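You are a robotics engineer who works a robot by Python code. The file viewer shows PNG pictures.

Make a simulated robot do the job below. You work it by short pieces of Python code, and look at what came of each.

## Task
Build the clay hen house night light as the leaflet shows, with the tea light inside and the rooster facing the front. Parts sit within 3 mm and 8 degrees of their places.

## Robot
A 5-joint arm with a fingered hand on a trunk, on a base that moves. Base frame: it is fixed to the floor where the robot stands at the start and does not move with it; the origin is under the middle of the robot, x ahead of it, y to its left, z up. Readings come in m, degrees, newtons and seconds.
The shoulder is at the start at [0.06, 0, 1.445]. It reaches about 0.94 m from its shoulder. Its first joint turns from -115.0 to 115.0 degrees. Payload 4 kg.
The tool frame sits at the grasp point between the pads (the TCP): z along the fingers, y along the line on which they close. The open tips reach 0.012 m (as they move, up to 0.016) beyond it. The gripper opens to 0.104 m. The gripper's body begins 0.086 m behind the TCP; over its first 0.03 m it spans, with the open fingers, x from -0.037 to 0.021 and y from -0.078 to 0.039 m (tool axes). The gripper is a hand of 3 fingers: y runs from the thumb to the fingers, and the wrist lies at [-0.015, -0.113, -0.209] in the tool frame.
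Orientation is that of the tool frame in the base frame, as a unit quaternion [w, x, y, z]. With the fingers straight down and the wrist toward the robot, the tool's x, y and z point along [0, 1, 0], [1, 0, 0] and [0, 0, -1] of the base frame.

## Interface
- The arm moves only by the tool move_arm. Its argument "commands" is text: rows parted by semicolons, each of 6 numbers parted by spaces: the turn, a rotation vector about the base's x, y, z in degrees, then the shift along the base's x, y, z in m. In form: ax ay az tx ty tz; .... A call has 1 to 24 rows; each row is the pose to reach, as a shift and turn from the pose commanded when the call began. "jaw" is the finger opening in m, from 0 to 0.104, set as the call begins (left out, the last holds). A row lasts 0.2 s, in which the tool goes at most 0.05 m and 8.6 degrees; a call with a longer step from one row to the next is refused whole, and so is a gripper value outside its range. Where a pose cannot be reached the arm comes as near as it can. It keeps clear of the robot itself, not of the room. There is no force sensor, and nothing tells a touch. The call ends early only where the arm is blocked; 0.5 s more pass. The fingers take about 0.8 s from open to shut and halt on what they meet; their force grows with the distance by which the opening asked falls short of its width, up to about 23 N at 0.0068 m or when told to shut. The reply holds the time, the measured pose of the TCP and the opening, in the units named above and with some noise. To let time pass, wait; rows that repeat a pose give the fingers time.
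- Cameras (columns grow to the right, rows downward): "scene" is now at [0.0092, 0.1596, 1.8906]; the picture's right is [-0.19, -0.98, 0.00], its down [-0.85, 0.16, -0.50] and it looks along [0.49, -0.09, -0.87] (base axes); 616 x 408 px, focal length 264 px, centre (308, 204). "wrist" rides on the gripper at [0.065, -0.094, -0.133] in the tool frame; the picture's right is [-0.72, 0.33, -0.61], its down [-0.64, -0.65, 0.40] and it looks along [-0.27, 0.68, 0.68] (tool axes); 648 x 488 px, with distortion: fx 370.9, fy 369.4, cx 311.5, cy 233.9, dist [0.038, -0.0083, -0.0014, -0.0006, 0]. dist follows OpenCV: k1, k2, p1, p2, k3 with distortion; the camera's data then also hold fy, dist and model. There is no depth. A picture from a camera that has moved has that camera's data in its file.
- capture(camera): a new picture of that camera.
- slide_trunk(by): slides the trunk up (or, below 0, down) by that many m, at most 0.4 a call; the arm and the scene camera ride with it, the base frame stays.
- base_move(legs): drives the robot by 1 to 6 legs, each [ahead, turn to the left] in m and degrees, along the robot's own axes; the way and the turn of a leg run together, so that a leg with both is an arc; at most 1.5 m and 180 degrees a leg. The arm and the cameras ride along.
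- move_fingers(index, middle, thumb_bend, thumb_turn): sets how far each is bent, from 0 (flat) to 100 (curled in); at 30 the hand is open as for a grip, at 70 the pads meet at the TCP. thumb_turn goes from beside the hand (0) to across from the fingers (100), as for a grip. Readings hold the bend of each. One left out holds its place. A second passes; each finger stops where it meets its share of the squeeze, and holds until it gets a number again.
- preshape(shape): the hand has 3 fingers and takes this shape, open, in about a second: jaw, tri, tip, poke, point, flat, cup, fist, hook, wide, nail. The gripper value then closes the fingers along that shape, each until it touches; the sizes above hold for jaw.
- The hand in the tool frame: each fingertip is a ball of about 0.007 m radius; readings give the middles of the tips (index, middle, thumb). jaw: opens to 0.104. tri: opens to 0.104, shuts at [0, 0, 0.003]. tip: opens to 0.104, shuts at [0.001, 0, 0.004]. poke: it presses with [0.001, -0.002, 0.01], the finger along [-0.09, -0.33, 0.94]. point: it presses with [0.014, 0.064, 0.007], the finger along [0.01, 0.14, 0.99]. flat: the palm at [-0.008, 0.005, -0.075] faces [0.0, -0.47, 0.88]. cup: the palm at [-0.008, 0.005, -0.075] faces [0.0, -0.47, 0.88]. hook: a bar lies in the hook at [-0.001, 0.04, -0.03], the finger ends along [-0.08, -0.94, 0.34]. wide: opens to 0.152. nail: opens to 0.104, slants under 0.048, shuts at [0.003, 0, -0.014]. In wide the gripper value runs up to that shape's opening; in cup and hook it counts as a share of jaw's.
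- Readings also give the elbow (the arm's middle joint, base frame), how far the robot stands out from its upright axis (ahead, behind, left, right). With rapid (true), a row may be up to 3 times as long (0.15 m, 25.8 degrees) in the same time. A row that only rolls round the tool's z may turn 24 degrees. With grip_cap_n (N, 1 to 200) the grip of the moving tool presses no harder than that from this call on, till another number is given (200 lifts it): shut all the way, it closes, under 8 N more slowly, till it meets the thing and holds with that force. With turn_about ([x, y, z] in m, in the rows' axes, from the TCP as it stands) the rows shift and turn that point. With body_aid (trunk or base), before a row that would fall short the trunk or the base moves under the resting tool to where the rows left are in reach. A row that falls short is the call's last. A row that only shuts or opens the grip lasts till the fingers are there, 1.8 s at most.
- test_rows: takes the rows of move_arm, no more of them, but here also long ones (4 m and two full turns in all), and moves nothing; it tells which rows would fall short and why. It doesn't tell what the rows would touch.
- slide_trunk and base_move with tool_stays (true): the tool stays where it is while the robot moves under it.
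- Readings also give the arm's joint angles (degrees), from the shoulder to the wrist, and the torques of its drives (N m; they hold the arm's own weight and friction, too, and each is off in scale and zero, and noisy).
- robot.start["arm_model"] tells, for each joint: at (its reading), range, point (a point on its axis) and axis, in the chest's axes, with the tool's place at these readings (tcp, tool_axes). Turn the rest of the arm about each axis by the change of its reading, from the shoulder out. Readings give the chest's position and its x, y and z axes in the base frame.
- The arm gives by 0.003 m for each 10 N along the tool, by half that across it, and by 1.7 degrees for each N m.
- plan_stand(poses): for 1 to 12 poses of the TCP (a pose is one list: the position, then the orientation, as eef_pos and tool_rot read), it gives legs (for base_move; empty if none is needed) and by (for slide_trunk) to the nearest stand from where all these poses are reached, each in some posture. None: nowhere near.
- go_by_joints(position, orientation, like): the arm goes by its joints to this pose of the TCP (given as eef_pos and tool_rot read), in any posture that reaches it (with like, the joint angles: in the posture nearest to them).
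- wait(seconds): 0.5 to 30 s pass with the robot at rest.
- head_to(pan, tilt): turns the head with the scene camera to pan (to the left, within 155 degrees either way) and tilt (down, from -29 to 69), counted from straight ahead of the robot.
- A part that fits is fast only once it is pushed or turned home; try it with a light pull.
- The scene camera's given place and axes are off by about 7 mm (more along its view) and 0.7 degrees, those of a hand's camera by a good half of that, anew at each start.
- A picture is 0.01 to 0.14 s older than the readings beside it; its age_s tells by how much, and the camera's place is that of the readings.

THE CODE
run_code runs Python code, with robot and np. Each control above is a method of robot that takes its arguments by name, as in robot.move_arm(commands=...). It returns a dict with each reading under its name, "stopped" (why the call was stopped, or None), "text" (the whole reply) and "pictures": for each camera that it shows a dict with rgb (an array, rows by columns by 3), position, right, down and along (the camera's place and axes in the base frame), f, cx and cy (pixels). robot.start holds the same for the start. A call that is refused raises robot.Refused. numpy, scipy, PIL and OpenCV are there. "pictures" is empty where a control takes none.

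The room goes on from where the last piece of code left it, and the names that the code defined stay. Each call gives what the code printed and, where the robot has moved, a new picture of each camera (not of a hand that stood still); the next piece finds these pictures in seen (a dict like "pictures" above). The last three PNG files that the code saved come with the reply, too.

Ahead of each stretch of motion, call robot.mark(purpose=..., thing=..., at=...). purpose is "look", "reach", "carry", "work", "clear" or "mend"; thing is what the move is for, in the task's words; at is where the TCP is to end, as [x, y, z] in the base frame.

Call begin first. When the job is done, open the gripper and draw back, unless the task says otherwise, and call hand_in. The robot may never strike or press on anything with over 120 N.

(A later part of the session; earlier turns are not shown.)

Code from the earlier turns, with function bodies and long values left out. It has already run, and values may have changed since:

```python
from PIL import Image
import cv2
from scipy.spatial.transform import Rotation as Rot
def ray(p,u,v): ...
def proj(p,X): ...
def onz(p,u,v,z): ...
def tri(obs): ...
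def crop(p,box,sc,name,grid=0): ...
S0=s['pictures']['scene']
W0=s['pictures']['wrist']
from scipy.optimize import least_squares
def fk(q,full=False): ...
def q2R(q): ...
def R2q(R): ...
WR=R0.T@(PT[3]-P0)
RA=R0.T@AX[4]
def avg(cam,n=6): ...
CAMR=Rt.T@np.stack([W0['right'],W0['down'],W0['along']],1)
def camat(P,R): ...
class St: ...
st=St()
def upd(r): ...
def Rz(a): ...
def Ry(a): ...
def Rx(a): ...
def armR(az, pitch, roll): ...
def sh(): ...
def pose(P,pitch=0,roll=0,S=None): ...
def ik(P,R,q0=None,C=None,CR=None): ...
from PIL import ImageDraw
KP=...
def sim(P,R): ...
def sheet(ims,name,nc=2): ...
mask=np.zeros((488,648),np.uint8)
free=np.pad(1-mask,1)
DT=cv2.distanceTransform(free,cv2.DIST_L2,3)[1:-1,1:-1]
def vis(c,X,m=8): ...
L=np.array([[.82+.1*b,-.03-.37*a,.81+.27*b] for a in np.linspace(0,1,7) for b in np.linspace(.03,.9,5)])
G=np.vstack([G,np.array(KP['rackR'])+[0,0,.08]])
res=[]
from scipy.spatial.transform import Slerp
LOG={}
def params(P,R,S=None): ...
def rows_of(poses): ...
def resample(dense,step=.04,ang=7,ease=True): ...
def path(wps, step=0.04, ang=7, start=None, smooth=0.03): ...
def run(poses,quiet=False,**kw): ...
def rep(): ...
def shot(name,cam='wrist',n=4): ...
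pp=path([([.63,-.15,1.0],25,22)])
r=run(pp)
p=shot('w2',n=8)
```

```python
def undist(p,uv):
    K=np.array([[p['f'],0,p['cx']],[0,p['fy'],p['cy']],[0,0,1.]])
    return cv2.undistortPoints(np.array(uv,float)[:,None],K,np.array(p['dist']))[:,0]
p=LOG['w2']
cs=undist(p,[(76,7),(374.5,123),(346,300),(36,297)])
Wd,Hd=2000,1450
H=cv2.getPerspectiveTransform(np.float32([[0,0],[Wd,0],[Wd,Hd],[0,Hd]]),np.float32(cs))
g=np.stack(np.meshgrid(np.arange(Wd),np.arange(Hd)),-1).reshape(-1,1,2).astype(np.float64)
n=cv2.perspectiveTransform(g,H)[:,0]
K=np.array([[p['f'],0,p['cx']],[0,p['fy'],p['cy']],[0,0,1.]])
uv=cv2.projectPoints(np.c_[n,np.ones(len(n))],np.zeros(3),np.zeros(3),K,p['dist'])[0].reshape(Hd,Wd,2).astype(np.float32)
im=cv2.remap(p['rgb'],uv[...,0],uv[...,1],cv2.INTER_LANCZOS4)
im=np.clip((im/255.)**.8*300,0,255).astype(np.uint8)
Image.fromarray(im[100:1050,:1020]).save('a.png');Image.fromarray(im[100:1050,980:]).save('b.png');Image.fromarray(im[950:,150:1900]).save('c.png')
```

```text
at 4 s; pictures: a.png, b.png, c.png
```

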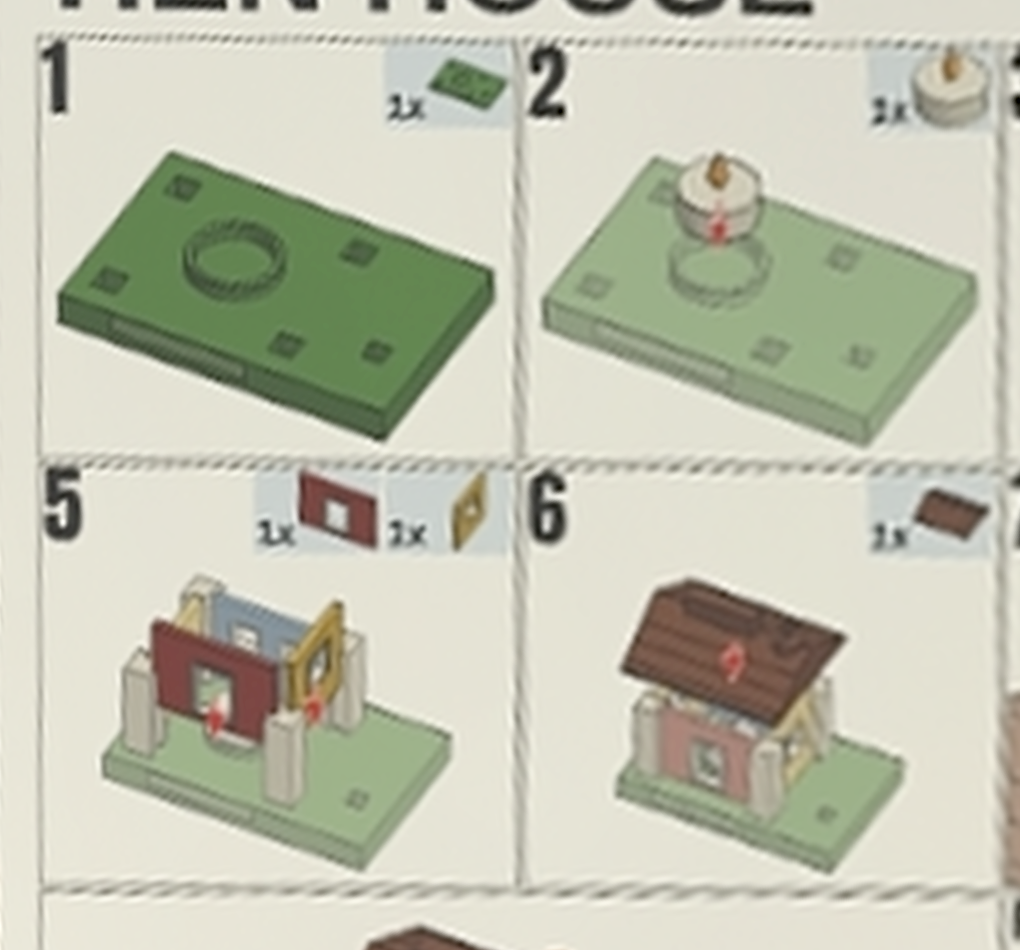

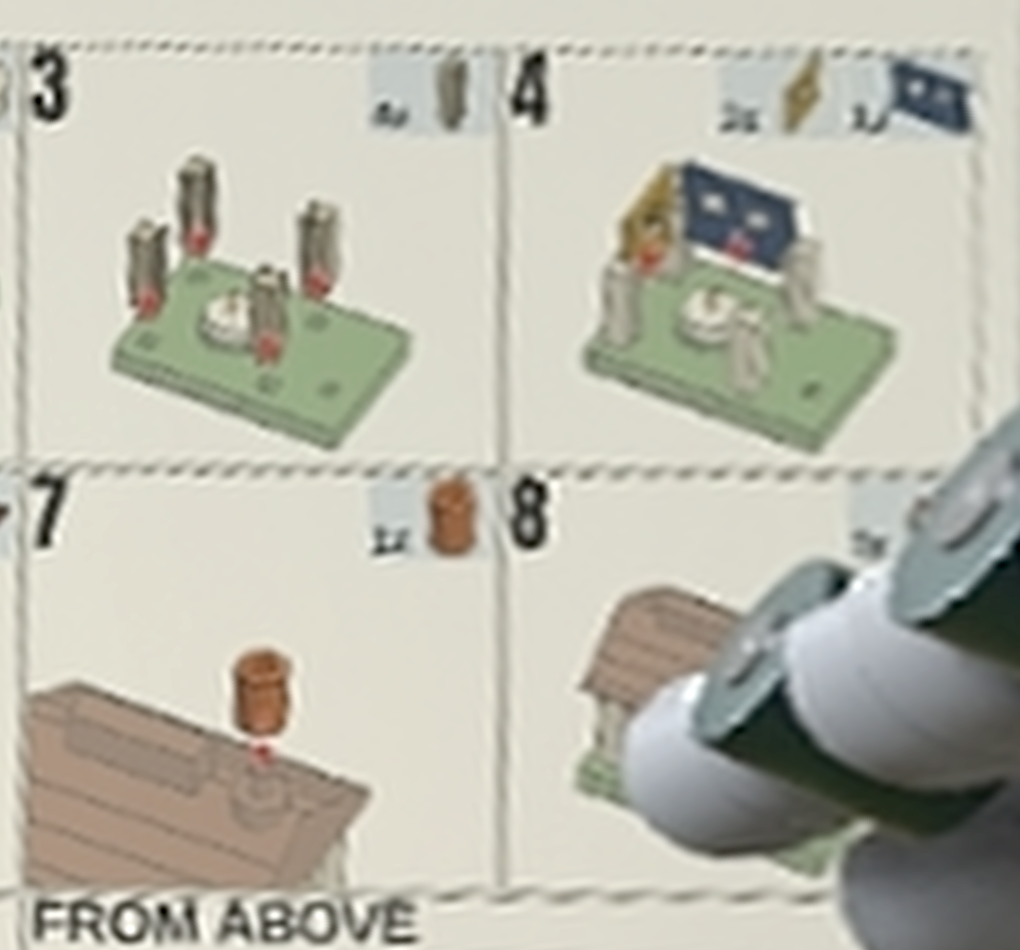

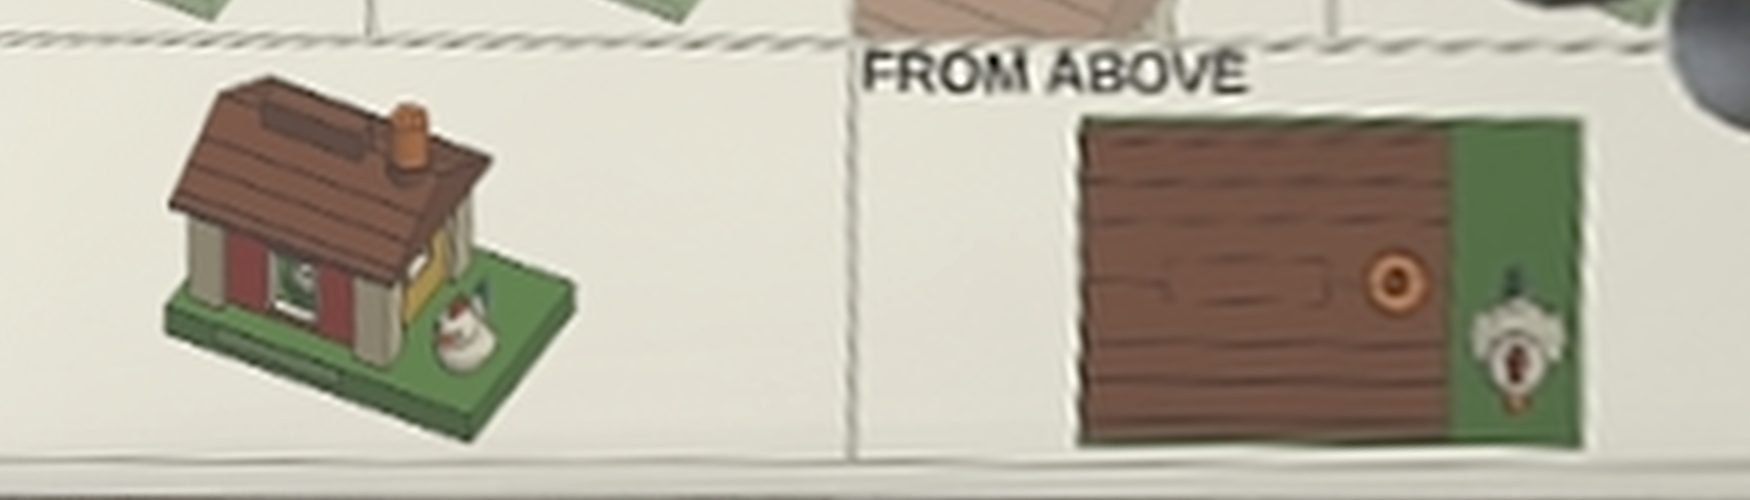

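```python
crop(LOG['w1'],(15,165,250,315),6,'a.png',10)
crop(LOG['w2'],(105,310,425,488),4,'b.png',10)
crop(LOG['w1'],(0,60,260,165),5,'c.png',10)
for n in('w1','w2'):
    p=LOG[n];c=camat(p['P'],p['R']);print(p['position'],c['position'],p['along'],c['along'])
rs=[robot.capture(camera='wrist') for i in range(6)]
for r in rs: print(r.get('eef_pos'),r.get('tool_rot'),r['pictures']['wrist']['position'],r['pictures']['wrist']['along'],r.get('joint angles'))
print(rs[0]['text'])
```

```text
[ 0.3956 -0.0653  1.1812] [ 0.3952 -0.0677  1.1797] [ 0.3746 -0.5069 -0.7763] [ 0.374  -0.5069 -0.7767]
[ 0.5233 -0.0542  1.1016] [ 0.5232 -0.0563  1.1025] [ 0.7239 -0.5419 -0.4271] [ 0.7239 -0.5405 -0.4289]
None None [ 0.5233 -0.0542  1.1016] [ 0.7239 -0.5419 -0.4271] None
None None [ 0.5233 -0.0542  1.1016] [ 0.7239 -0.5419 -0.4271] None
None None [ 0.5233 -0.0542  1.1016] [ 0.7239 -0.5419 -0.4271] None
None None [ 0.5233 -0.0542  1.1016] [ 0.7239 -0.5419 -0.4271] None
None None [ 0.5233 -0.0542  1.1016] [ 0.7239 -0.5419 -0.4271] None
None None [ 0.5233 -0.0542  1.1016] [ 0.7239 -0.5419 -0.4271] None
taken
at 4 s; pictures: a.png, b.png, c.png
```

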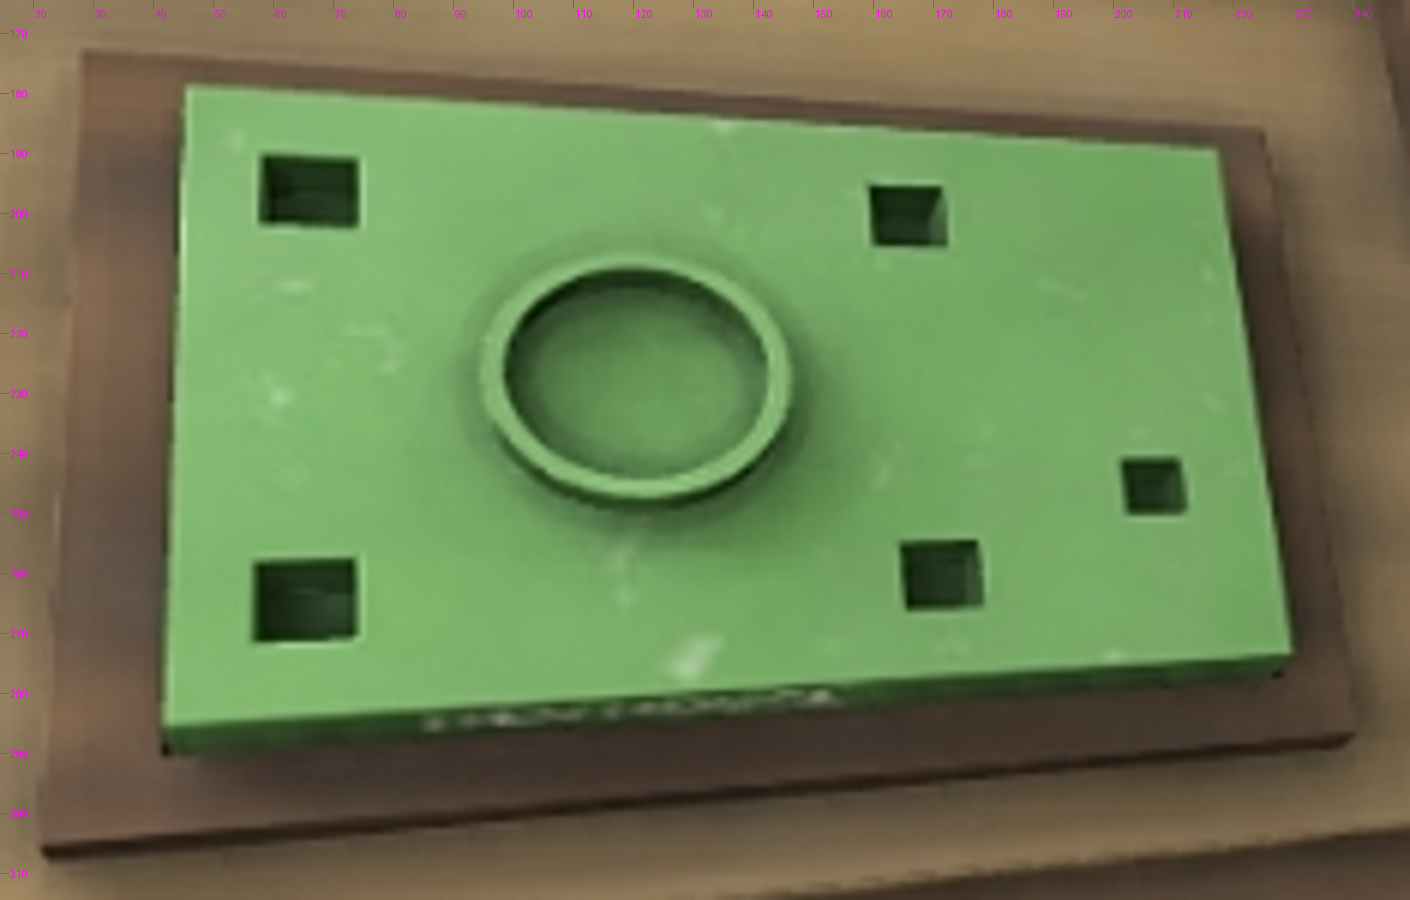

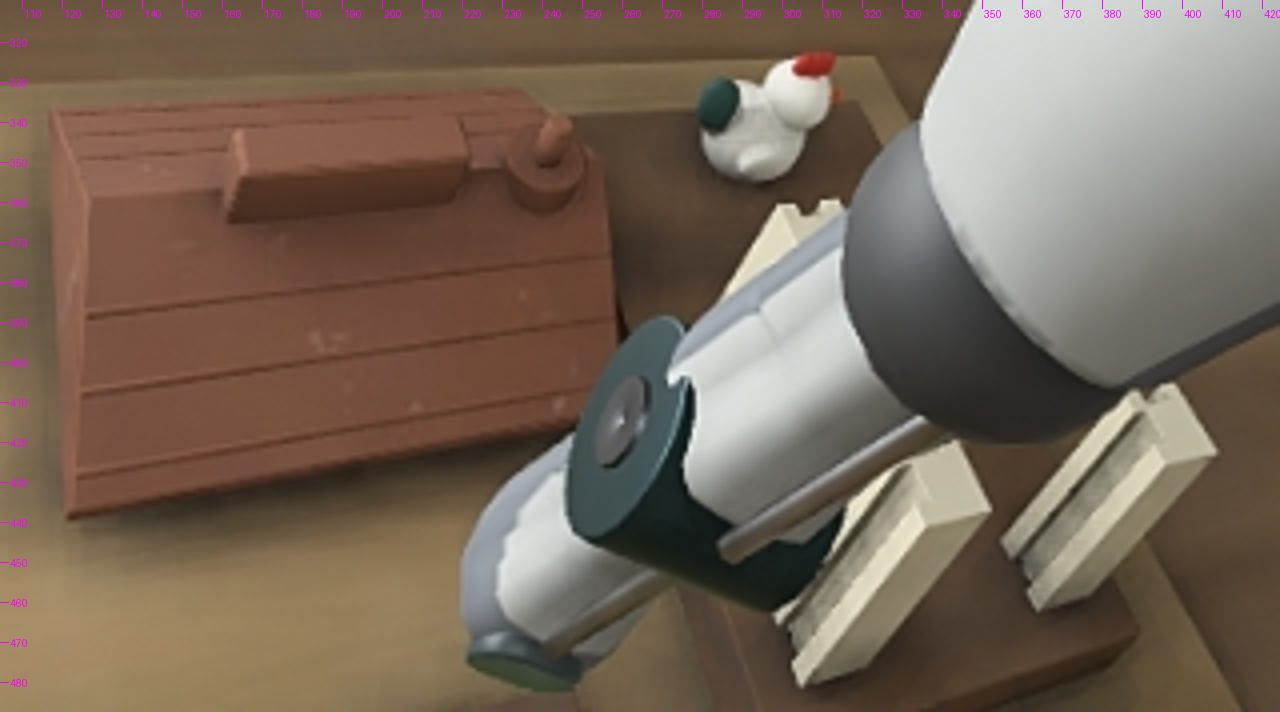

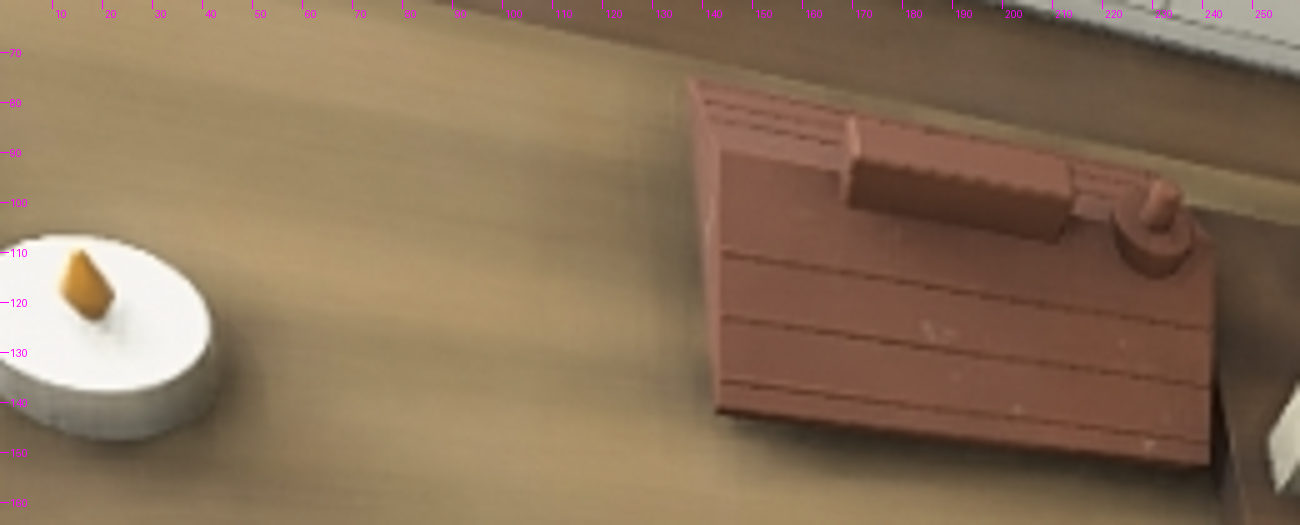

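```python
def px(box,sc,X,Y): return (box[0]+X/sc-.5,box[1]+Y/sc-.5)
for n in('w1','w2'):
    p=LOG[n];C=np.stack([p['right'],p['down'],p['along']],1)
    print(p['cR'].T@(p['position']-p['cP']),np.degrees(Rot.from_matrix(p['cR'].T@C@CAMR.T).as_rotvec()))
a=lambda X,Y:(LOG['w1'],*px((235,85),9,X,Y)); b=lambda X,Y:(LOG['w2'],*px((105,310),4,X,Y)); c=lambda X,Y:(LOG['w1'],*px((0,60),5,X,Y))
for n,o in dict(CtFL=[a(422,780),b(925,527)],CtFR=[a(542,785),b(991,510)],CbFL=[a(253,1005),b(798,686)],CbFR=[a(368,1008),b(866,668)],
 DtFL=[a(862,820),b(1167,465)],DtFR=[a(962,825),b(1217,452)],DtBR=[a(928,722),b(1173,384)],DbFL=[a(660,1022),b(1037,612)],DbFR=[a(765,1028),b(1090,597)],
 rFL=[c(716,408),b(68,514)],rRL=[c(720,148),b(90,197)],rBL=[c(690,80),b(50,108)],hFL=[c(852,162),b(243,178)],hFR=[c(1072,197),b(468,158)],hBL=[c(848,117),b(234,130)],
 peg=[c(1165,187),b(558,122)],comb=[a(490,128),b(814,64)],tail=[a(303,172),b(718,104)],head=[a(462,185),b(798,95)],brd=[a(690,205),b(875,56)],rack=[a(612,257),b(858,102)],rackFR=[a(828,1088),b(1138,622)]).items():
    X,e=tri(o);print(n,X,np.round(e[0]*1000,1))
g=lambda X,Y:(LOG['w1'],*px((15,165),6,X,Y))
for n,o in dict(BL=[g(187,86),(S0,320,203.3)],BR=[g(1217,151),(S0,354,196.7)],FR=[g(1292,651),(S0,361.2,216)],FL=[g(162,725),(S0,325.7,223.6)]).items(): print(n,tri(o))
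for z in(.83,):
  for n,o in dict(BL=[(259,154),(360,157),(360,228),(258,225)],BR=[(868,184),(941,186),(948,247),(873,245)],FL=[(253,562),(357,557),(358,639),(252,643)],FR=[(899,542),(976,539),(984,607),(905,610)],R=[(1120,458),(1180,457),(1188,514),(1127,515)],pl=[(187,86),(1217,151),(1292,651),(162,725)],ring=[(503,375),(770,378),(632,267),(642,482)]).items():
    print(n,np.array([onz(*g(*u),z) for u in o])[:,:2].ravel())
```

```text
[ 0.0656 -0.0937 -0.1347] [ 0.161  -0.1504  0.1011]
[ 0.066  -0.0947 -0.1325] [ 0.1793 -0.0936  0.0957]
CtFL [ 0.6363 -0.256   0.85  ] 1.2
CtFR [ 0.637  -0.2733  0.8509] 1.7
CbFL [ 0.6372 -0.2566  0.7881] 1.3
CbFR [ 0.6368 -0.2737  0.7903] 1.8
DtFL [ 0.6393 -0.3265  0.8501] 1.4
DtFR [ 0.6403 -0.3439  0.8502] 1.8
DtBR [ 0.6568 -0.341   0.8518] 1.8
DbFL [ 0.6385 -0.324   0.7917] 1.5
DbFR [ 0.6402 -0.3446  0.7894] 2.2
rFL [ 0.698  -0.1137  0.7882] 0.6
rRL [ 0.7468 -0.1119  0.8207] 0.9
rBL [ 0.7999 -0.11    0.7873] 0.7
hFL [ 0.7422 -0.1391  0.8303] 0.6
hFR [ 0.7474 -0.1909  0.8289] 1.3
hBL [ 0.7554 -0.1385  0.8305] 0.9
peg [ 0.7565 -0.2155  0.8304] 1.3
comb [ 0.7754 -0.2997  0.8322] 1.8
tail [ 0.7744 -0.2744  0.8159] 1.3
head [ 0.7755 -0.3007  0.8191] 2.0
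brd [ 0.8357 -0.3831  0.7711] 1.4
rack [ 0.799  -0.3491  0.7888] 1.8
rackFR [ 0.633  -0.3579  0.7856] 1.3
BL (array([ 0.6467, -0.0225,  0.7562]), [0.005736457604372496, 0.005736457604372565])
BR (array([ 0.497, -0.117,  1.02 ]), [0.002604316408987656, 0.002604316408987698])
FR (array([ 0.552 , -0.219 ,  0.7217]), [0.005935377912115906, 0.005935377912115911])
FL (array([ 0.5383, -0.027 ,  0.7348]), [0.0024733727130658092, 0.002473372713065827])
BL [ 0.598  -0.0397  0.5989 -0.052   0.5866 -0.0525  0.586  -0.0402]
BR [ 0.6018 -0.123   0.6026 -0.1346  0.5907 -0.1352  0.59   -0.1234]
FL [ 0.5329 -0.0426  0.5337 -0.0544  0.5214 -0.0551  0.521  -0.0432]
FR [ 0.5364 -0.1256  0.537  -0.1372  0.5252 -0.1379  0.5249 -0.1261]
R [ 0.5521 -0.1612  0.5525 -0.1714  0.5419 -0.1718  0.5415 -0.1616]
pl [ 0.6085 -0.0305  0.6152 -0.1835  0.5167 -0.1874  0.5097 -0.0342]
ring [ 0.5632 -0.0712  0.5645 -0.1074  0.583  -0.0881  0.546  -0.0896]
at 4 s; pictures: none, as the robot has not moved
```

```python
CAMP=np.array([0.0653,-0.0942,-0.1333]);CAMR=Rot.from_rotvec(np.radians([.113,-.081,.066])).as_matrix()@Rot.from_matrix(CAMR).as_matrix();print(CAMR)
CAMP0=CAMP.copy();CAMR0=CAMR.copy()
def overlay(p,cam,box,sc,name,lines=(),circles=(),pts=()):
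    im=Image.fromarray(p['rgb']).crop(box);im=im.resize((im.width*sc,im.height*sc),Image.BICUBIC);d=ImageDraw.Draw(im)
    T=lambda X:[tuple(x) for x in (proj(cam,np.array(X,float))-box[:2]+.5)*sc]
    for l in lines:d.line(T(l),fill=(255,0,255))
    for X,r in circles:
        v=np.array(X)-cam['position'];v/=np.linalg.norm(v);e1=np.cross(v,[.3,.2,1]);e1/=np.linalg.norm(e1);e2=np.cross(v,e1)
        d.line(T([X+r*(np.cos(t)*e1+np.sin(t)*e2) for t in np.linspace(0,6.2832,40)]),fill=(255,255,0))
    for X in pts:
        (u,v),=T([X]);d.line([(u-4,v),(u+4,v)],fill=(255,0,0));d.line([(u,v-4),(u,v+4)],fill=(255,0,0))
    if name: im.save(name)
    return im
ct=camat(np.zeros(3),np.eye(3))
tips=np.array(st.r['fingertips'])
overlay(LOG['w1'],ct,(300,170,420,280),8,'a.png',circles=[(t,.007) for t in tips])
overlay(LOG['w2'],ct,(200,380,330,488),8,'b.png',circles=[(t,.007) for t in tips])
print(proj(ct,tips),proj(ct,np.zeros(3)))
for z in(.785,.79):print(onz(LOG['w1'],16,122,z),onz(S0,312.3,193.5,z))
for n,u in dict(y1=(299,217.5),red=(296,205.7),y2=(293.5,194.2),blue=(291,184),chim=(281,184)).items():print(n,onz(S0,*u,.835))
```

```text
[[-0.7184 -0.6409 -0.2705]
 [ 0.327  -0.6543  0.6819]
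 [-0.614   0.4014  0.6796]]
[[326.6417 221.8086]
 [346.6184 241.079 ]
 [244.5863 439.9619]] [[302.5933 306.1693]]
[0.7    0.0018 0.785 ] [0.686  0.0092 0.785 ]
[0.6961 0.0009 0.79  ] [0.6829 0.0098 0.79  ]
y1 [0.5421 0.0993 0.835 ]
red [0.6045 0.1025 0.835 ]
y2 [0.6681 0.1038 0.835 ]
blue [0.7276 0.1064 0.835 ]
chim [0.7366 0.1538 0.835 ]
at 4 s; pictures: a.png, b.png
```

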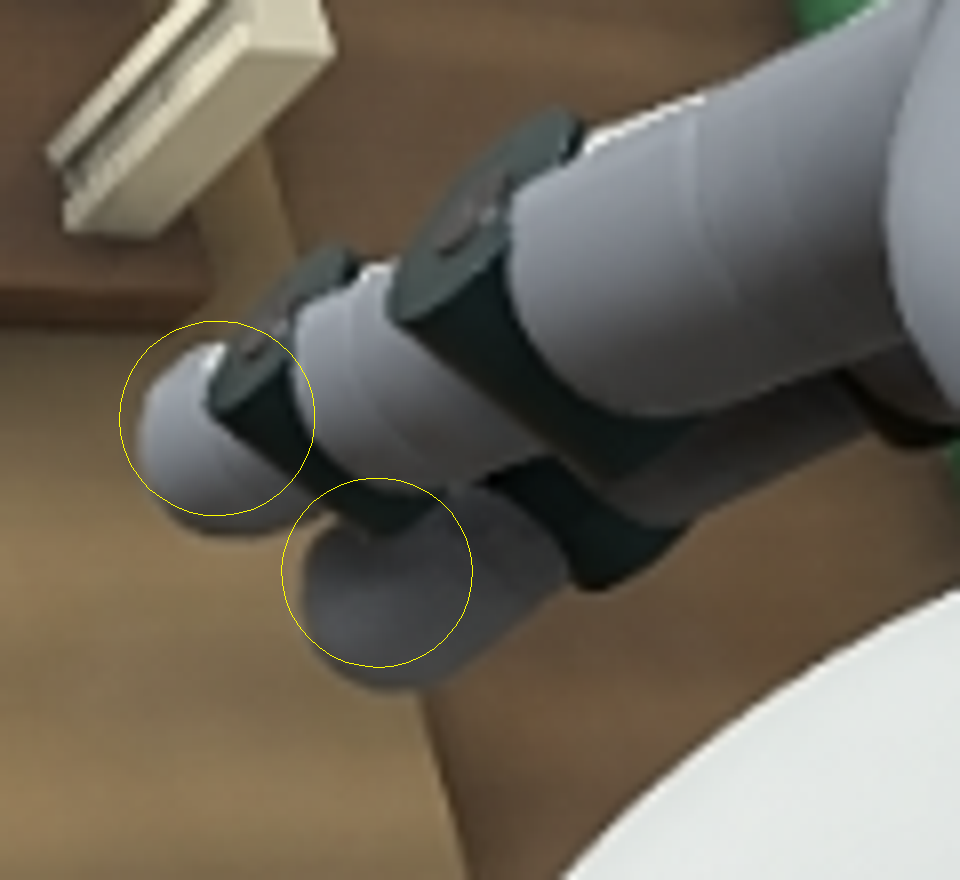

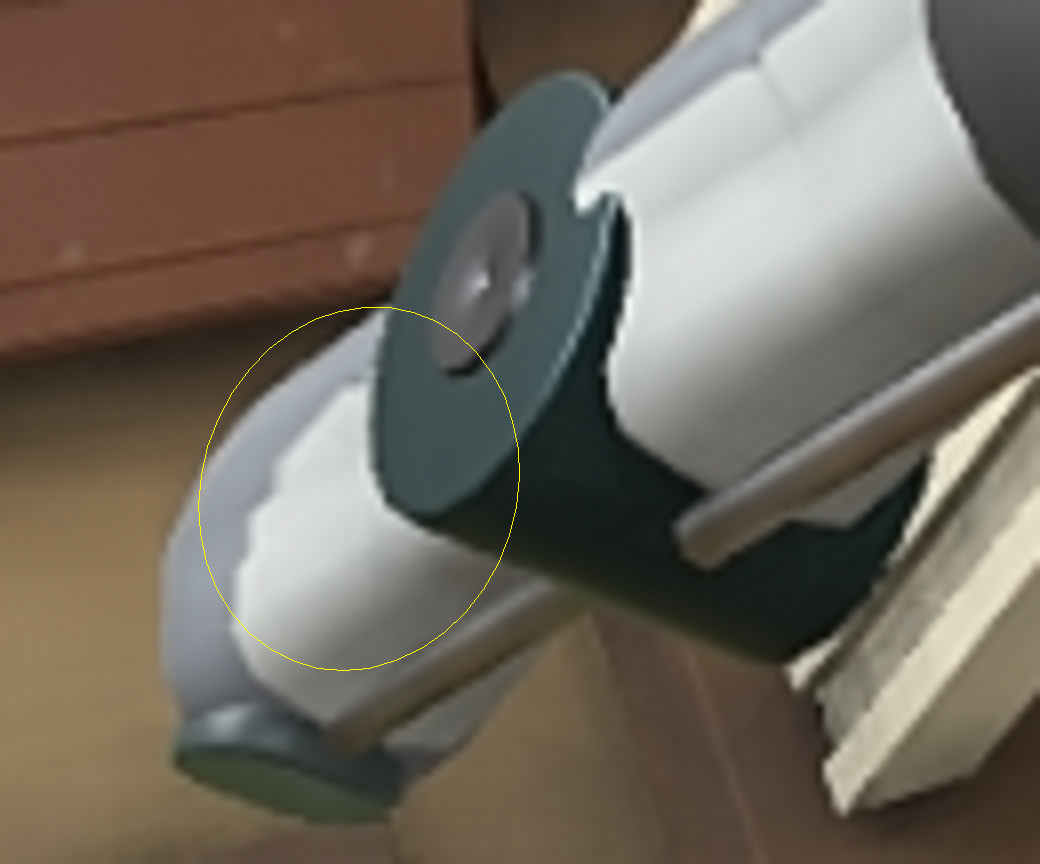

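```python
KP['green']=[onz(*g(*u),.796) for u in[(187,86),(1217,151),(1292,651),(162,725)]]
KP['rackL']=[onz(S0,*u,.788)+[.012,-.008,0] for u in[(282,188),(299,185),(310,224),(290,228)]]
KP['tea']=[[.696+.02*np.cos(t),.001+.02*np.sin(t),.79] for t in np.linspace(0,6.28,9)]
KP.pop('board');KP.pop('leaf')
print(KP['green'],KP['rackL'])
def sim(P,R):
    im=Image.fromarray((mask[...,None]*W0['rgb']).astype(np.uint8));d=ImageDraw.Draw(im);c=camat(P,R)
    for k,v in KP.items():
        v=np.array(v);pts=np.vstack([a+(b-a)*np.linspace(0,1,20)[:,None] for a,b in zip(v,np.roll(v,-1,0))])
        dd=pts-c['position'];pts=pts[dd@c['along']/np.linalg.norm(dd,axis=1)>.55]
        if len(pts):
            uv=proj(c,pts);d.point([tuple(x) for x in uv],fill=(255,255,0));d.text(tuple(uv.mean(0)),k)
    return im
cc=[([.62,-.03,.93],0,0),([.62,-.0,.93],-15,20),([.60,.02,.95],-20,0),([.62,.0,.95],-25,-10),([.6,.0,.93],0,30),([.58,.02,.95],-10,10)]
sheet([sim(*pose(*a)) for a in cc],'a.png')
```

```text
[array([ 0.6291, -0.0272,  0.796 ]), array([ 0.6365, -0.1949,  0.796 ]), array([ 0.5285, -0.1993,  0.796 ]), array([ 0.5207, -0.0312,  0.796 ])] [array([0.7562, 0.1439, 0.788 ]), array([0.7581, 0.0574, 0.788 ]), array([0.5352, 0.0444, 0.788 ]), array([0.5324, 0.1383, 0.788 ])]
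at 4 s; pictures: a.png
```

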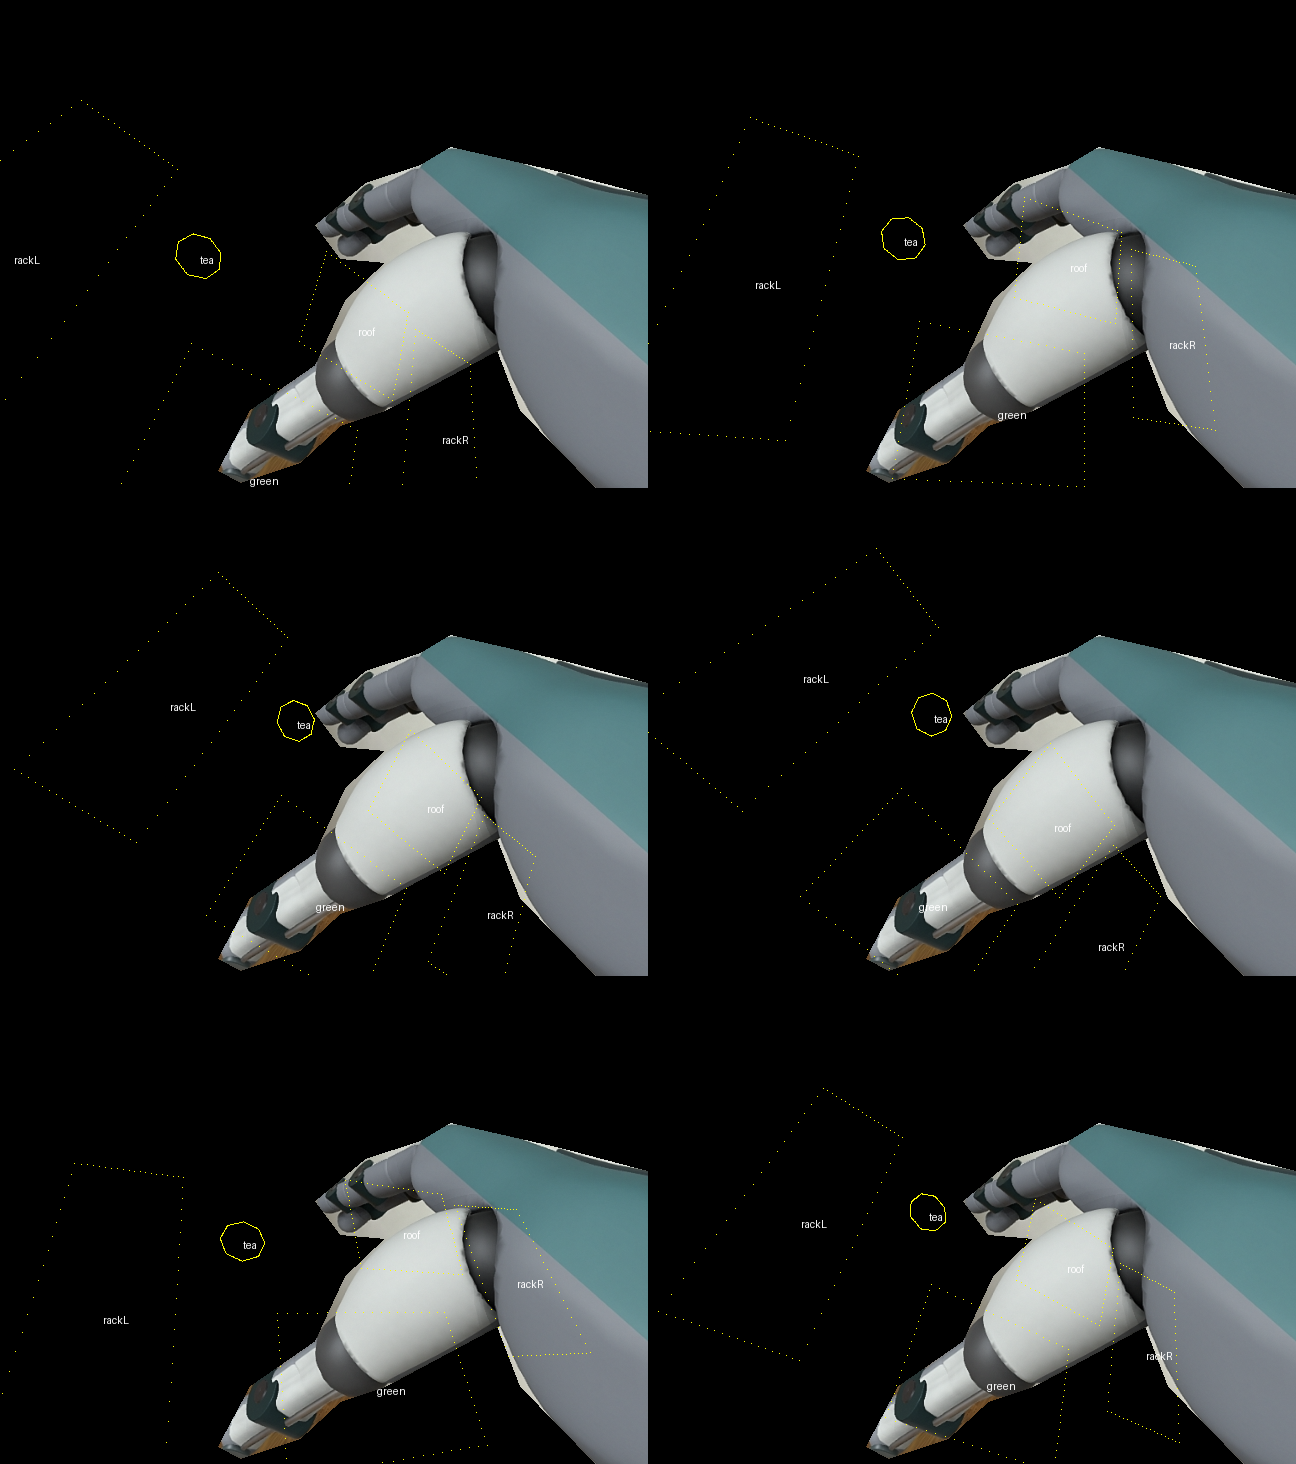

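```python
robot.mark(purpose='reach',thing='tea light',at=[.696,.001,.785])
pp=path([([.60,-.06,.93],-12,0)])
r=run(pp)
p=shot('w3');crop(p,(0,0,648,488),2,'a.png',50)
```

```text
t 6.1 P [ 0.5994 -0.0613  0.9301] err mm [-0.6 -1.3  0.1] rot [-0.15  0.38 -0.01] w 0.1036 q [ 8.  76.6 86.8 -8.1 -0.2] chest 1.4448
at 6 s; pictures: scene, wrist, a.png
```

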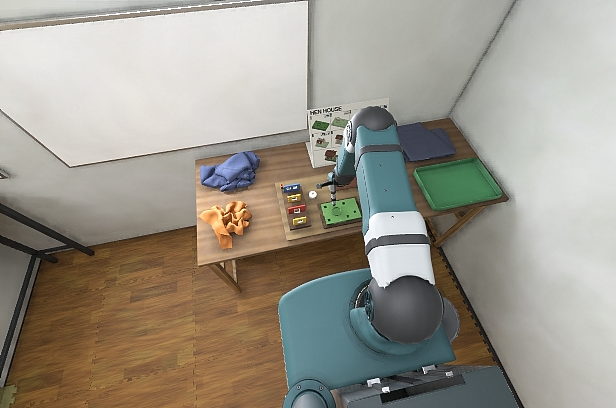

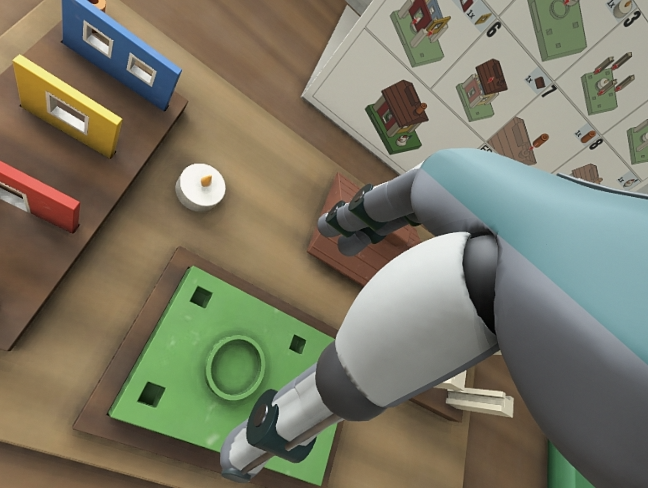

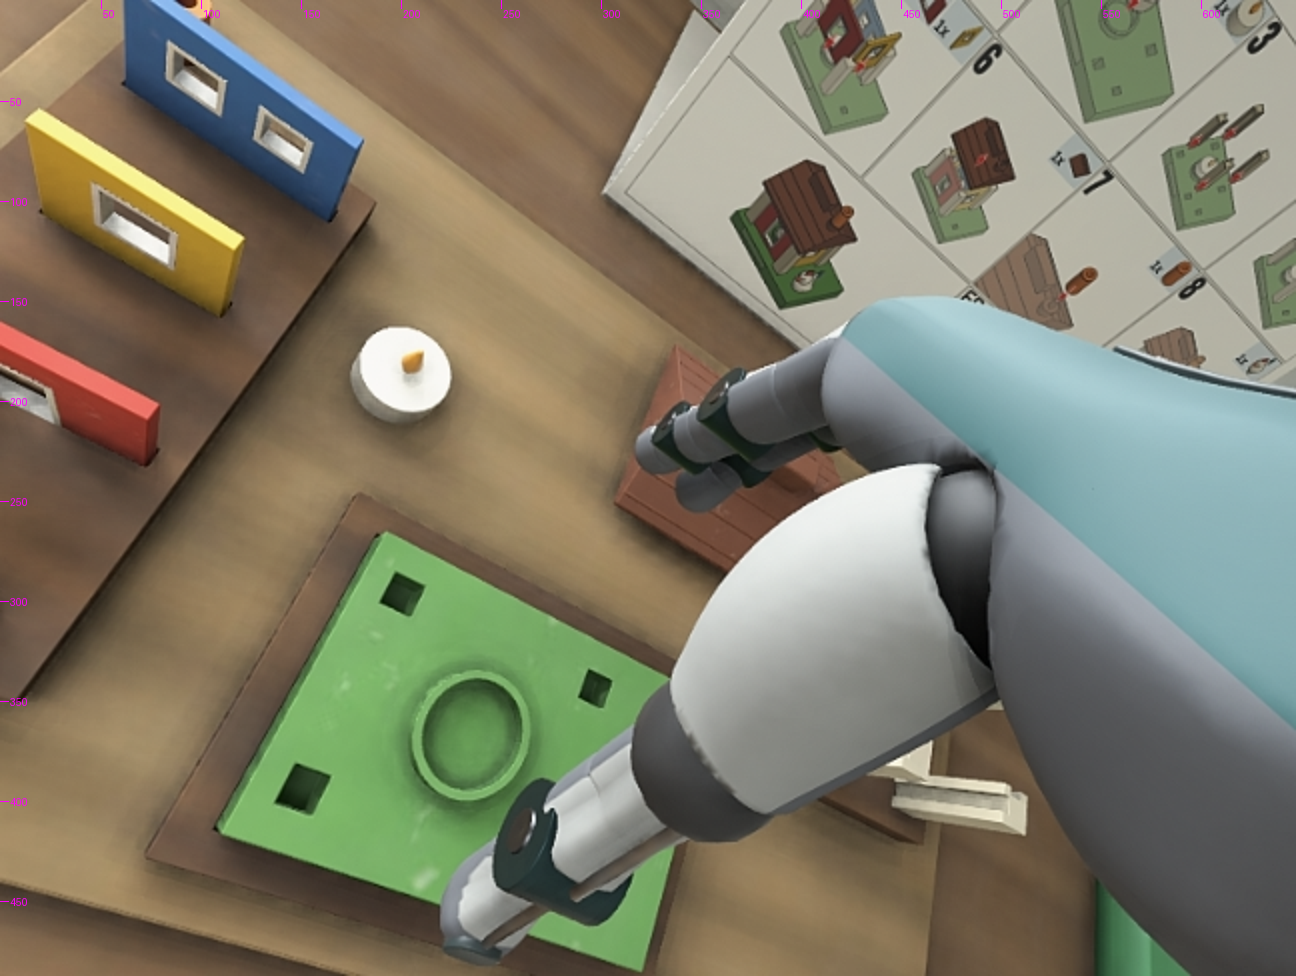

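```python
from scipy.ndimage import map_coordinates, gaussian_filter
def pj(cam,X):
    X=np.atleast_2d(X)-cam['position'];z=X@cam['along'];x=X@cam['right']/z;y=X@cam['down']/z
    k1,k2,p1,p2,_=W0['dist'];r2=x*x+y*y;f=1+k1*r2+k2*r2*r2
    return np.stack([W0['cx']+W0['f']*(x*f+2*p1*x*y+p2*(r2+2*x*x)),W0['cy']+W0['fy']*(y*f+p1*(r2+2*y*y)+2*p2*x*y)],1)
def seg(a,b,n,m=.15):
    a=np.array(a,float);b=np.array(b,float);t=np.linspace(m,1-m,n)[:,None];return a+(b-a)*t,np.tile((b-a)/np.linalg.norm(b-a),(n,1))
def rect(cx,cy,hx,hy,z,n,m=.2):
    c=[(cx+hx,cy+hy,z),(cx+hx,cy-hy,z),(cx-hx,cy-hy,z),(cx-hx,cy+hy,z)]
    return [seg(c[i],c[(i+1)%4],n,m) for i in range(4)]
def circ(cx,cy,r,z,n):
    t=np.arange(n)*2*np.pi/n;return np.c_[cx+r*np.cos(t),cy+r*np.sin(t),np.full(n,z)],np.c_[-np.sin(t),np.cos(t),0*t]
def cat(L): return np.vstack([a for a,_ in L]),np.vstack([b for _,b in L])
def findedges(p,cam,X,T,rad=2.5,thr=6,msk=None):
    img=p['rgb'].astype(float);uv=pj(cam,X);t=pj(cam,X+T*1e-4)-uv;t/=np.linalg.norm(t,axis=1)[:,None];n=np.c_[-t[:,1],t[:,0]]
    ss=np.arange(-rad-.75,rad+.76,.25);prof=0
    for k in(-.8,0,.8):
        G=uv[:,None]+n[:,None]*ss[None,:,None]+t[:,None]*k
        prof=prof+np.stack([map_coordinates(img[...,c],[G[...,1],G[...,0]],order=3,mode='nearest') for c in range(3)],-1)/3
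    gr=np.linalg.norm(prof[:,4:]-prof[:,:-4],axis=2)/1.73;s2=ss[2:-2]
    i=np.argmax(gr,1);ok=(i>0)&(i<len(s2)-1);i=np.clip(i,1,len(s2)-2);ar=np.arange(len(i))
    a,b,c=gr[ar,i-1],gr[ar,i],gr[ar,i+1];off=s2[i]+.25*.5*(a-c)/np.minimum(a-2*b+c,-1e-6)
    dd=X-cam['position']
    ok&=(b>thr)&(uv[:,0]>3)&(uv[:,0]<644)&(uv[:,1]>3)&(uv[:,1]<484)&(dd@cam['along']/np.linalg.norm(dd,axis=1)>.55)
    if msk is not None: ok&=msk[np.clip(uv[:,1].round().astype(int),0,487),np.clip(uv[:,0].round().astype(int),0,647)]>0
    return uv+n*off[:,None],n,ok
def plate_model(m):
    hx,y0,y1,sx,sy,ss,rx,ry,rs,ri,ro,rh=m
    L=rect(0,(y0+y1)/2,hx,(y1-y0)/2,0,24,.04)
    for a in(-1,1):
        for b in(-1,1):L+=rect(a*sx,b*sy,ss/2,ss/2,0,4,.25)
    L+=rect(rx,ry,rs/2,rs/2,0,4,.25)
    L+=[circ(0,0,ri,rh,32),circ(0,0,ro,rh,32)]
    return cat(L)
PM=np.array([.054,-.111,.057,.036,.0455,.013,-.017,-.086,.0114,.020,.023,.005])
def camfrom(P,R,he):
    C=R@Rot.from_rotvec(he[3:]).as_matrix()@CAMR0
    return dict(position=P+R@(CAMP0+he[:3]),right=C[:,0],down=C[:,1],along=C[:,2],f=W0['f'],fy=W0['fy'],cx=W0['cx'],cy=W0['cy'],dist=W0['dist'])
def pnp(X,uv):
    ok,rv,tv=cv2.solvePnP(np.array(X,float),np.array(uv,float),K,W0['dist'],flags=cv2.SOLVEPNP_IPPE if len(X)>=4 else 0)
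    rv,tv=cv2.solvePnPRefineLM(np.array(X,float),np.array(uv,float),K,W0['dist'],rv,tv)
    R=cv2.Rodrigues(rv)[0];return np.r_[(-R.T@tv).ravel(),Rot.from_matrix(R.T).as_rotvec()]
def cam6(v):
    C=Rot.from_rotvec(v[3:]).as_matrix();return dict(position=v[:3],right=C[:,0],down=C[:,1],along=C[:,2],f=W0['f'],fy=W0['fy'],cx=W0['cx'],cy=W0['cy'],dist=W0['dist'])
hx,y0,y1,sx,sy=PM[:5]
v1=pnp([[hx,y1,0],[hx,y0,0],[-hx,y0,0],[-hx,y1,0],[sx,sy,0],[sx,-sy,0],[-sx,sy,0],[-sx,-sy,0]],[g(*u)[1:] for u in[(187,86),(1217,151),(1292,651),(162,725),(309,191),(908,215),(305,600),(941,575)]])
v3=pnp([[hx,y1,0],[-hx,y0,0],[-hx,y1,0],[sx,sy,0],[sx,-sy,0],[-sx,sy,0]],[px((0,0),2,*u) for u in[(385,532),(641,970),(219,829),(402,593),(595,688),(302,788)]])
FREE=(DT>4).astype(np.uint8)
V=np.r_[v1,v3];names=['w1','w3'];m=PM.copy()
for it in range(5):
    X,T=plate_model(m);E=[findedges(LOG[n],cam6(V[6*i:6*i+6]),X,T,rad=2.5 if it<2 else 1.2,msk=FREE) for i,n in enumerate(names)]
    def f(z):
        mm=z[:12];X,_=plate_model(mm);o=[[(mm[2]-mm[1]-.168)*1e4]]
        for i,(uv,n,ok) in enumerate(E):o.append(((pj(cam6(z[12+6*i:18+6*i]),X)-uv)*n).sum(1)[ok])
        return np.concatenate(o)
    o=least_squares(f,np.r_[m,V],loss='soft_l1',f_scale=.3,x_scale=1e-3);m=o.x[:12];V=o.x[12:]
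    print(np.median(abs(o.fun)),len(o.fun),m*1000)
for i,n in enumerate(names):
    c0=camfrom(LOG[n]['cP'],LOG[n]['cR'],np.zeros(6));C0=np.stack([c0['right'],c0['down'],c0['along']],1)
    Rw=C0@Rot.from_rotvec(V[6*i+3:6*i+6]).as_matrix().T;print(n,c0['position']-Rw@V[6*i:6*i+3],np.degrees(Rot.from_matrix(Rw).as_rotvec()))
overlay(LOG['w3'],cam6(V[6:]),(100,255,345,488),5,'a.png',pts=plate_model(m)[0])
crop(LOG['w3'],(0,0,240,240),5,'b.png',10)
```

```text
0.13712309181702043 319 [  54.3108 -107.6581   60.3419   35.6297   46.7522   12.9343  -19.766   -85.7833   11.4669   20.4269   22.2118    3.6199]
0.1339573589806511 378 [  54.4913 -105.9823   62.0177   35.7495   45.691    12.9798  -19.8965  -84.3238   11.5037   21.1657   21.6419    2.5603]
0.10509193362594929 390 [  54.5131 -105.7744   62.2256   35.7509   45.528    13.0573  -19.9166  -84.1355   11.4999   21.3612   21.5454    2.4213]
0.10992246422422222 389 [  54.5049 -105.7581   62.2419   35.7424   45.5353   13.0581  -19.8995  -84.1126   11.5011   21.4288   21.4762    2.3928]
0.10549553791499529 389 [  54.512  -105.7596   62.2404   35.747    45.5362   13.0587  -19.9076  -84.1158   11.5012   21.4639   21.476     2.3721]
w1 [ 0.5776 -0.0908  0.7953] [-0.1614 -0.0129  2.4244]
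w3 [ 0.5805 -0.0904  0.7949] [-0.3676 -0.4622  2.3184]
at 6 s; pictures: a.png, b.png
```

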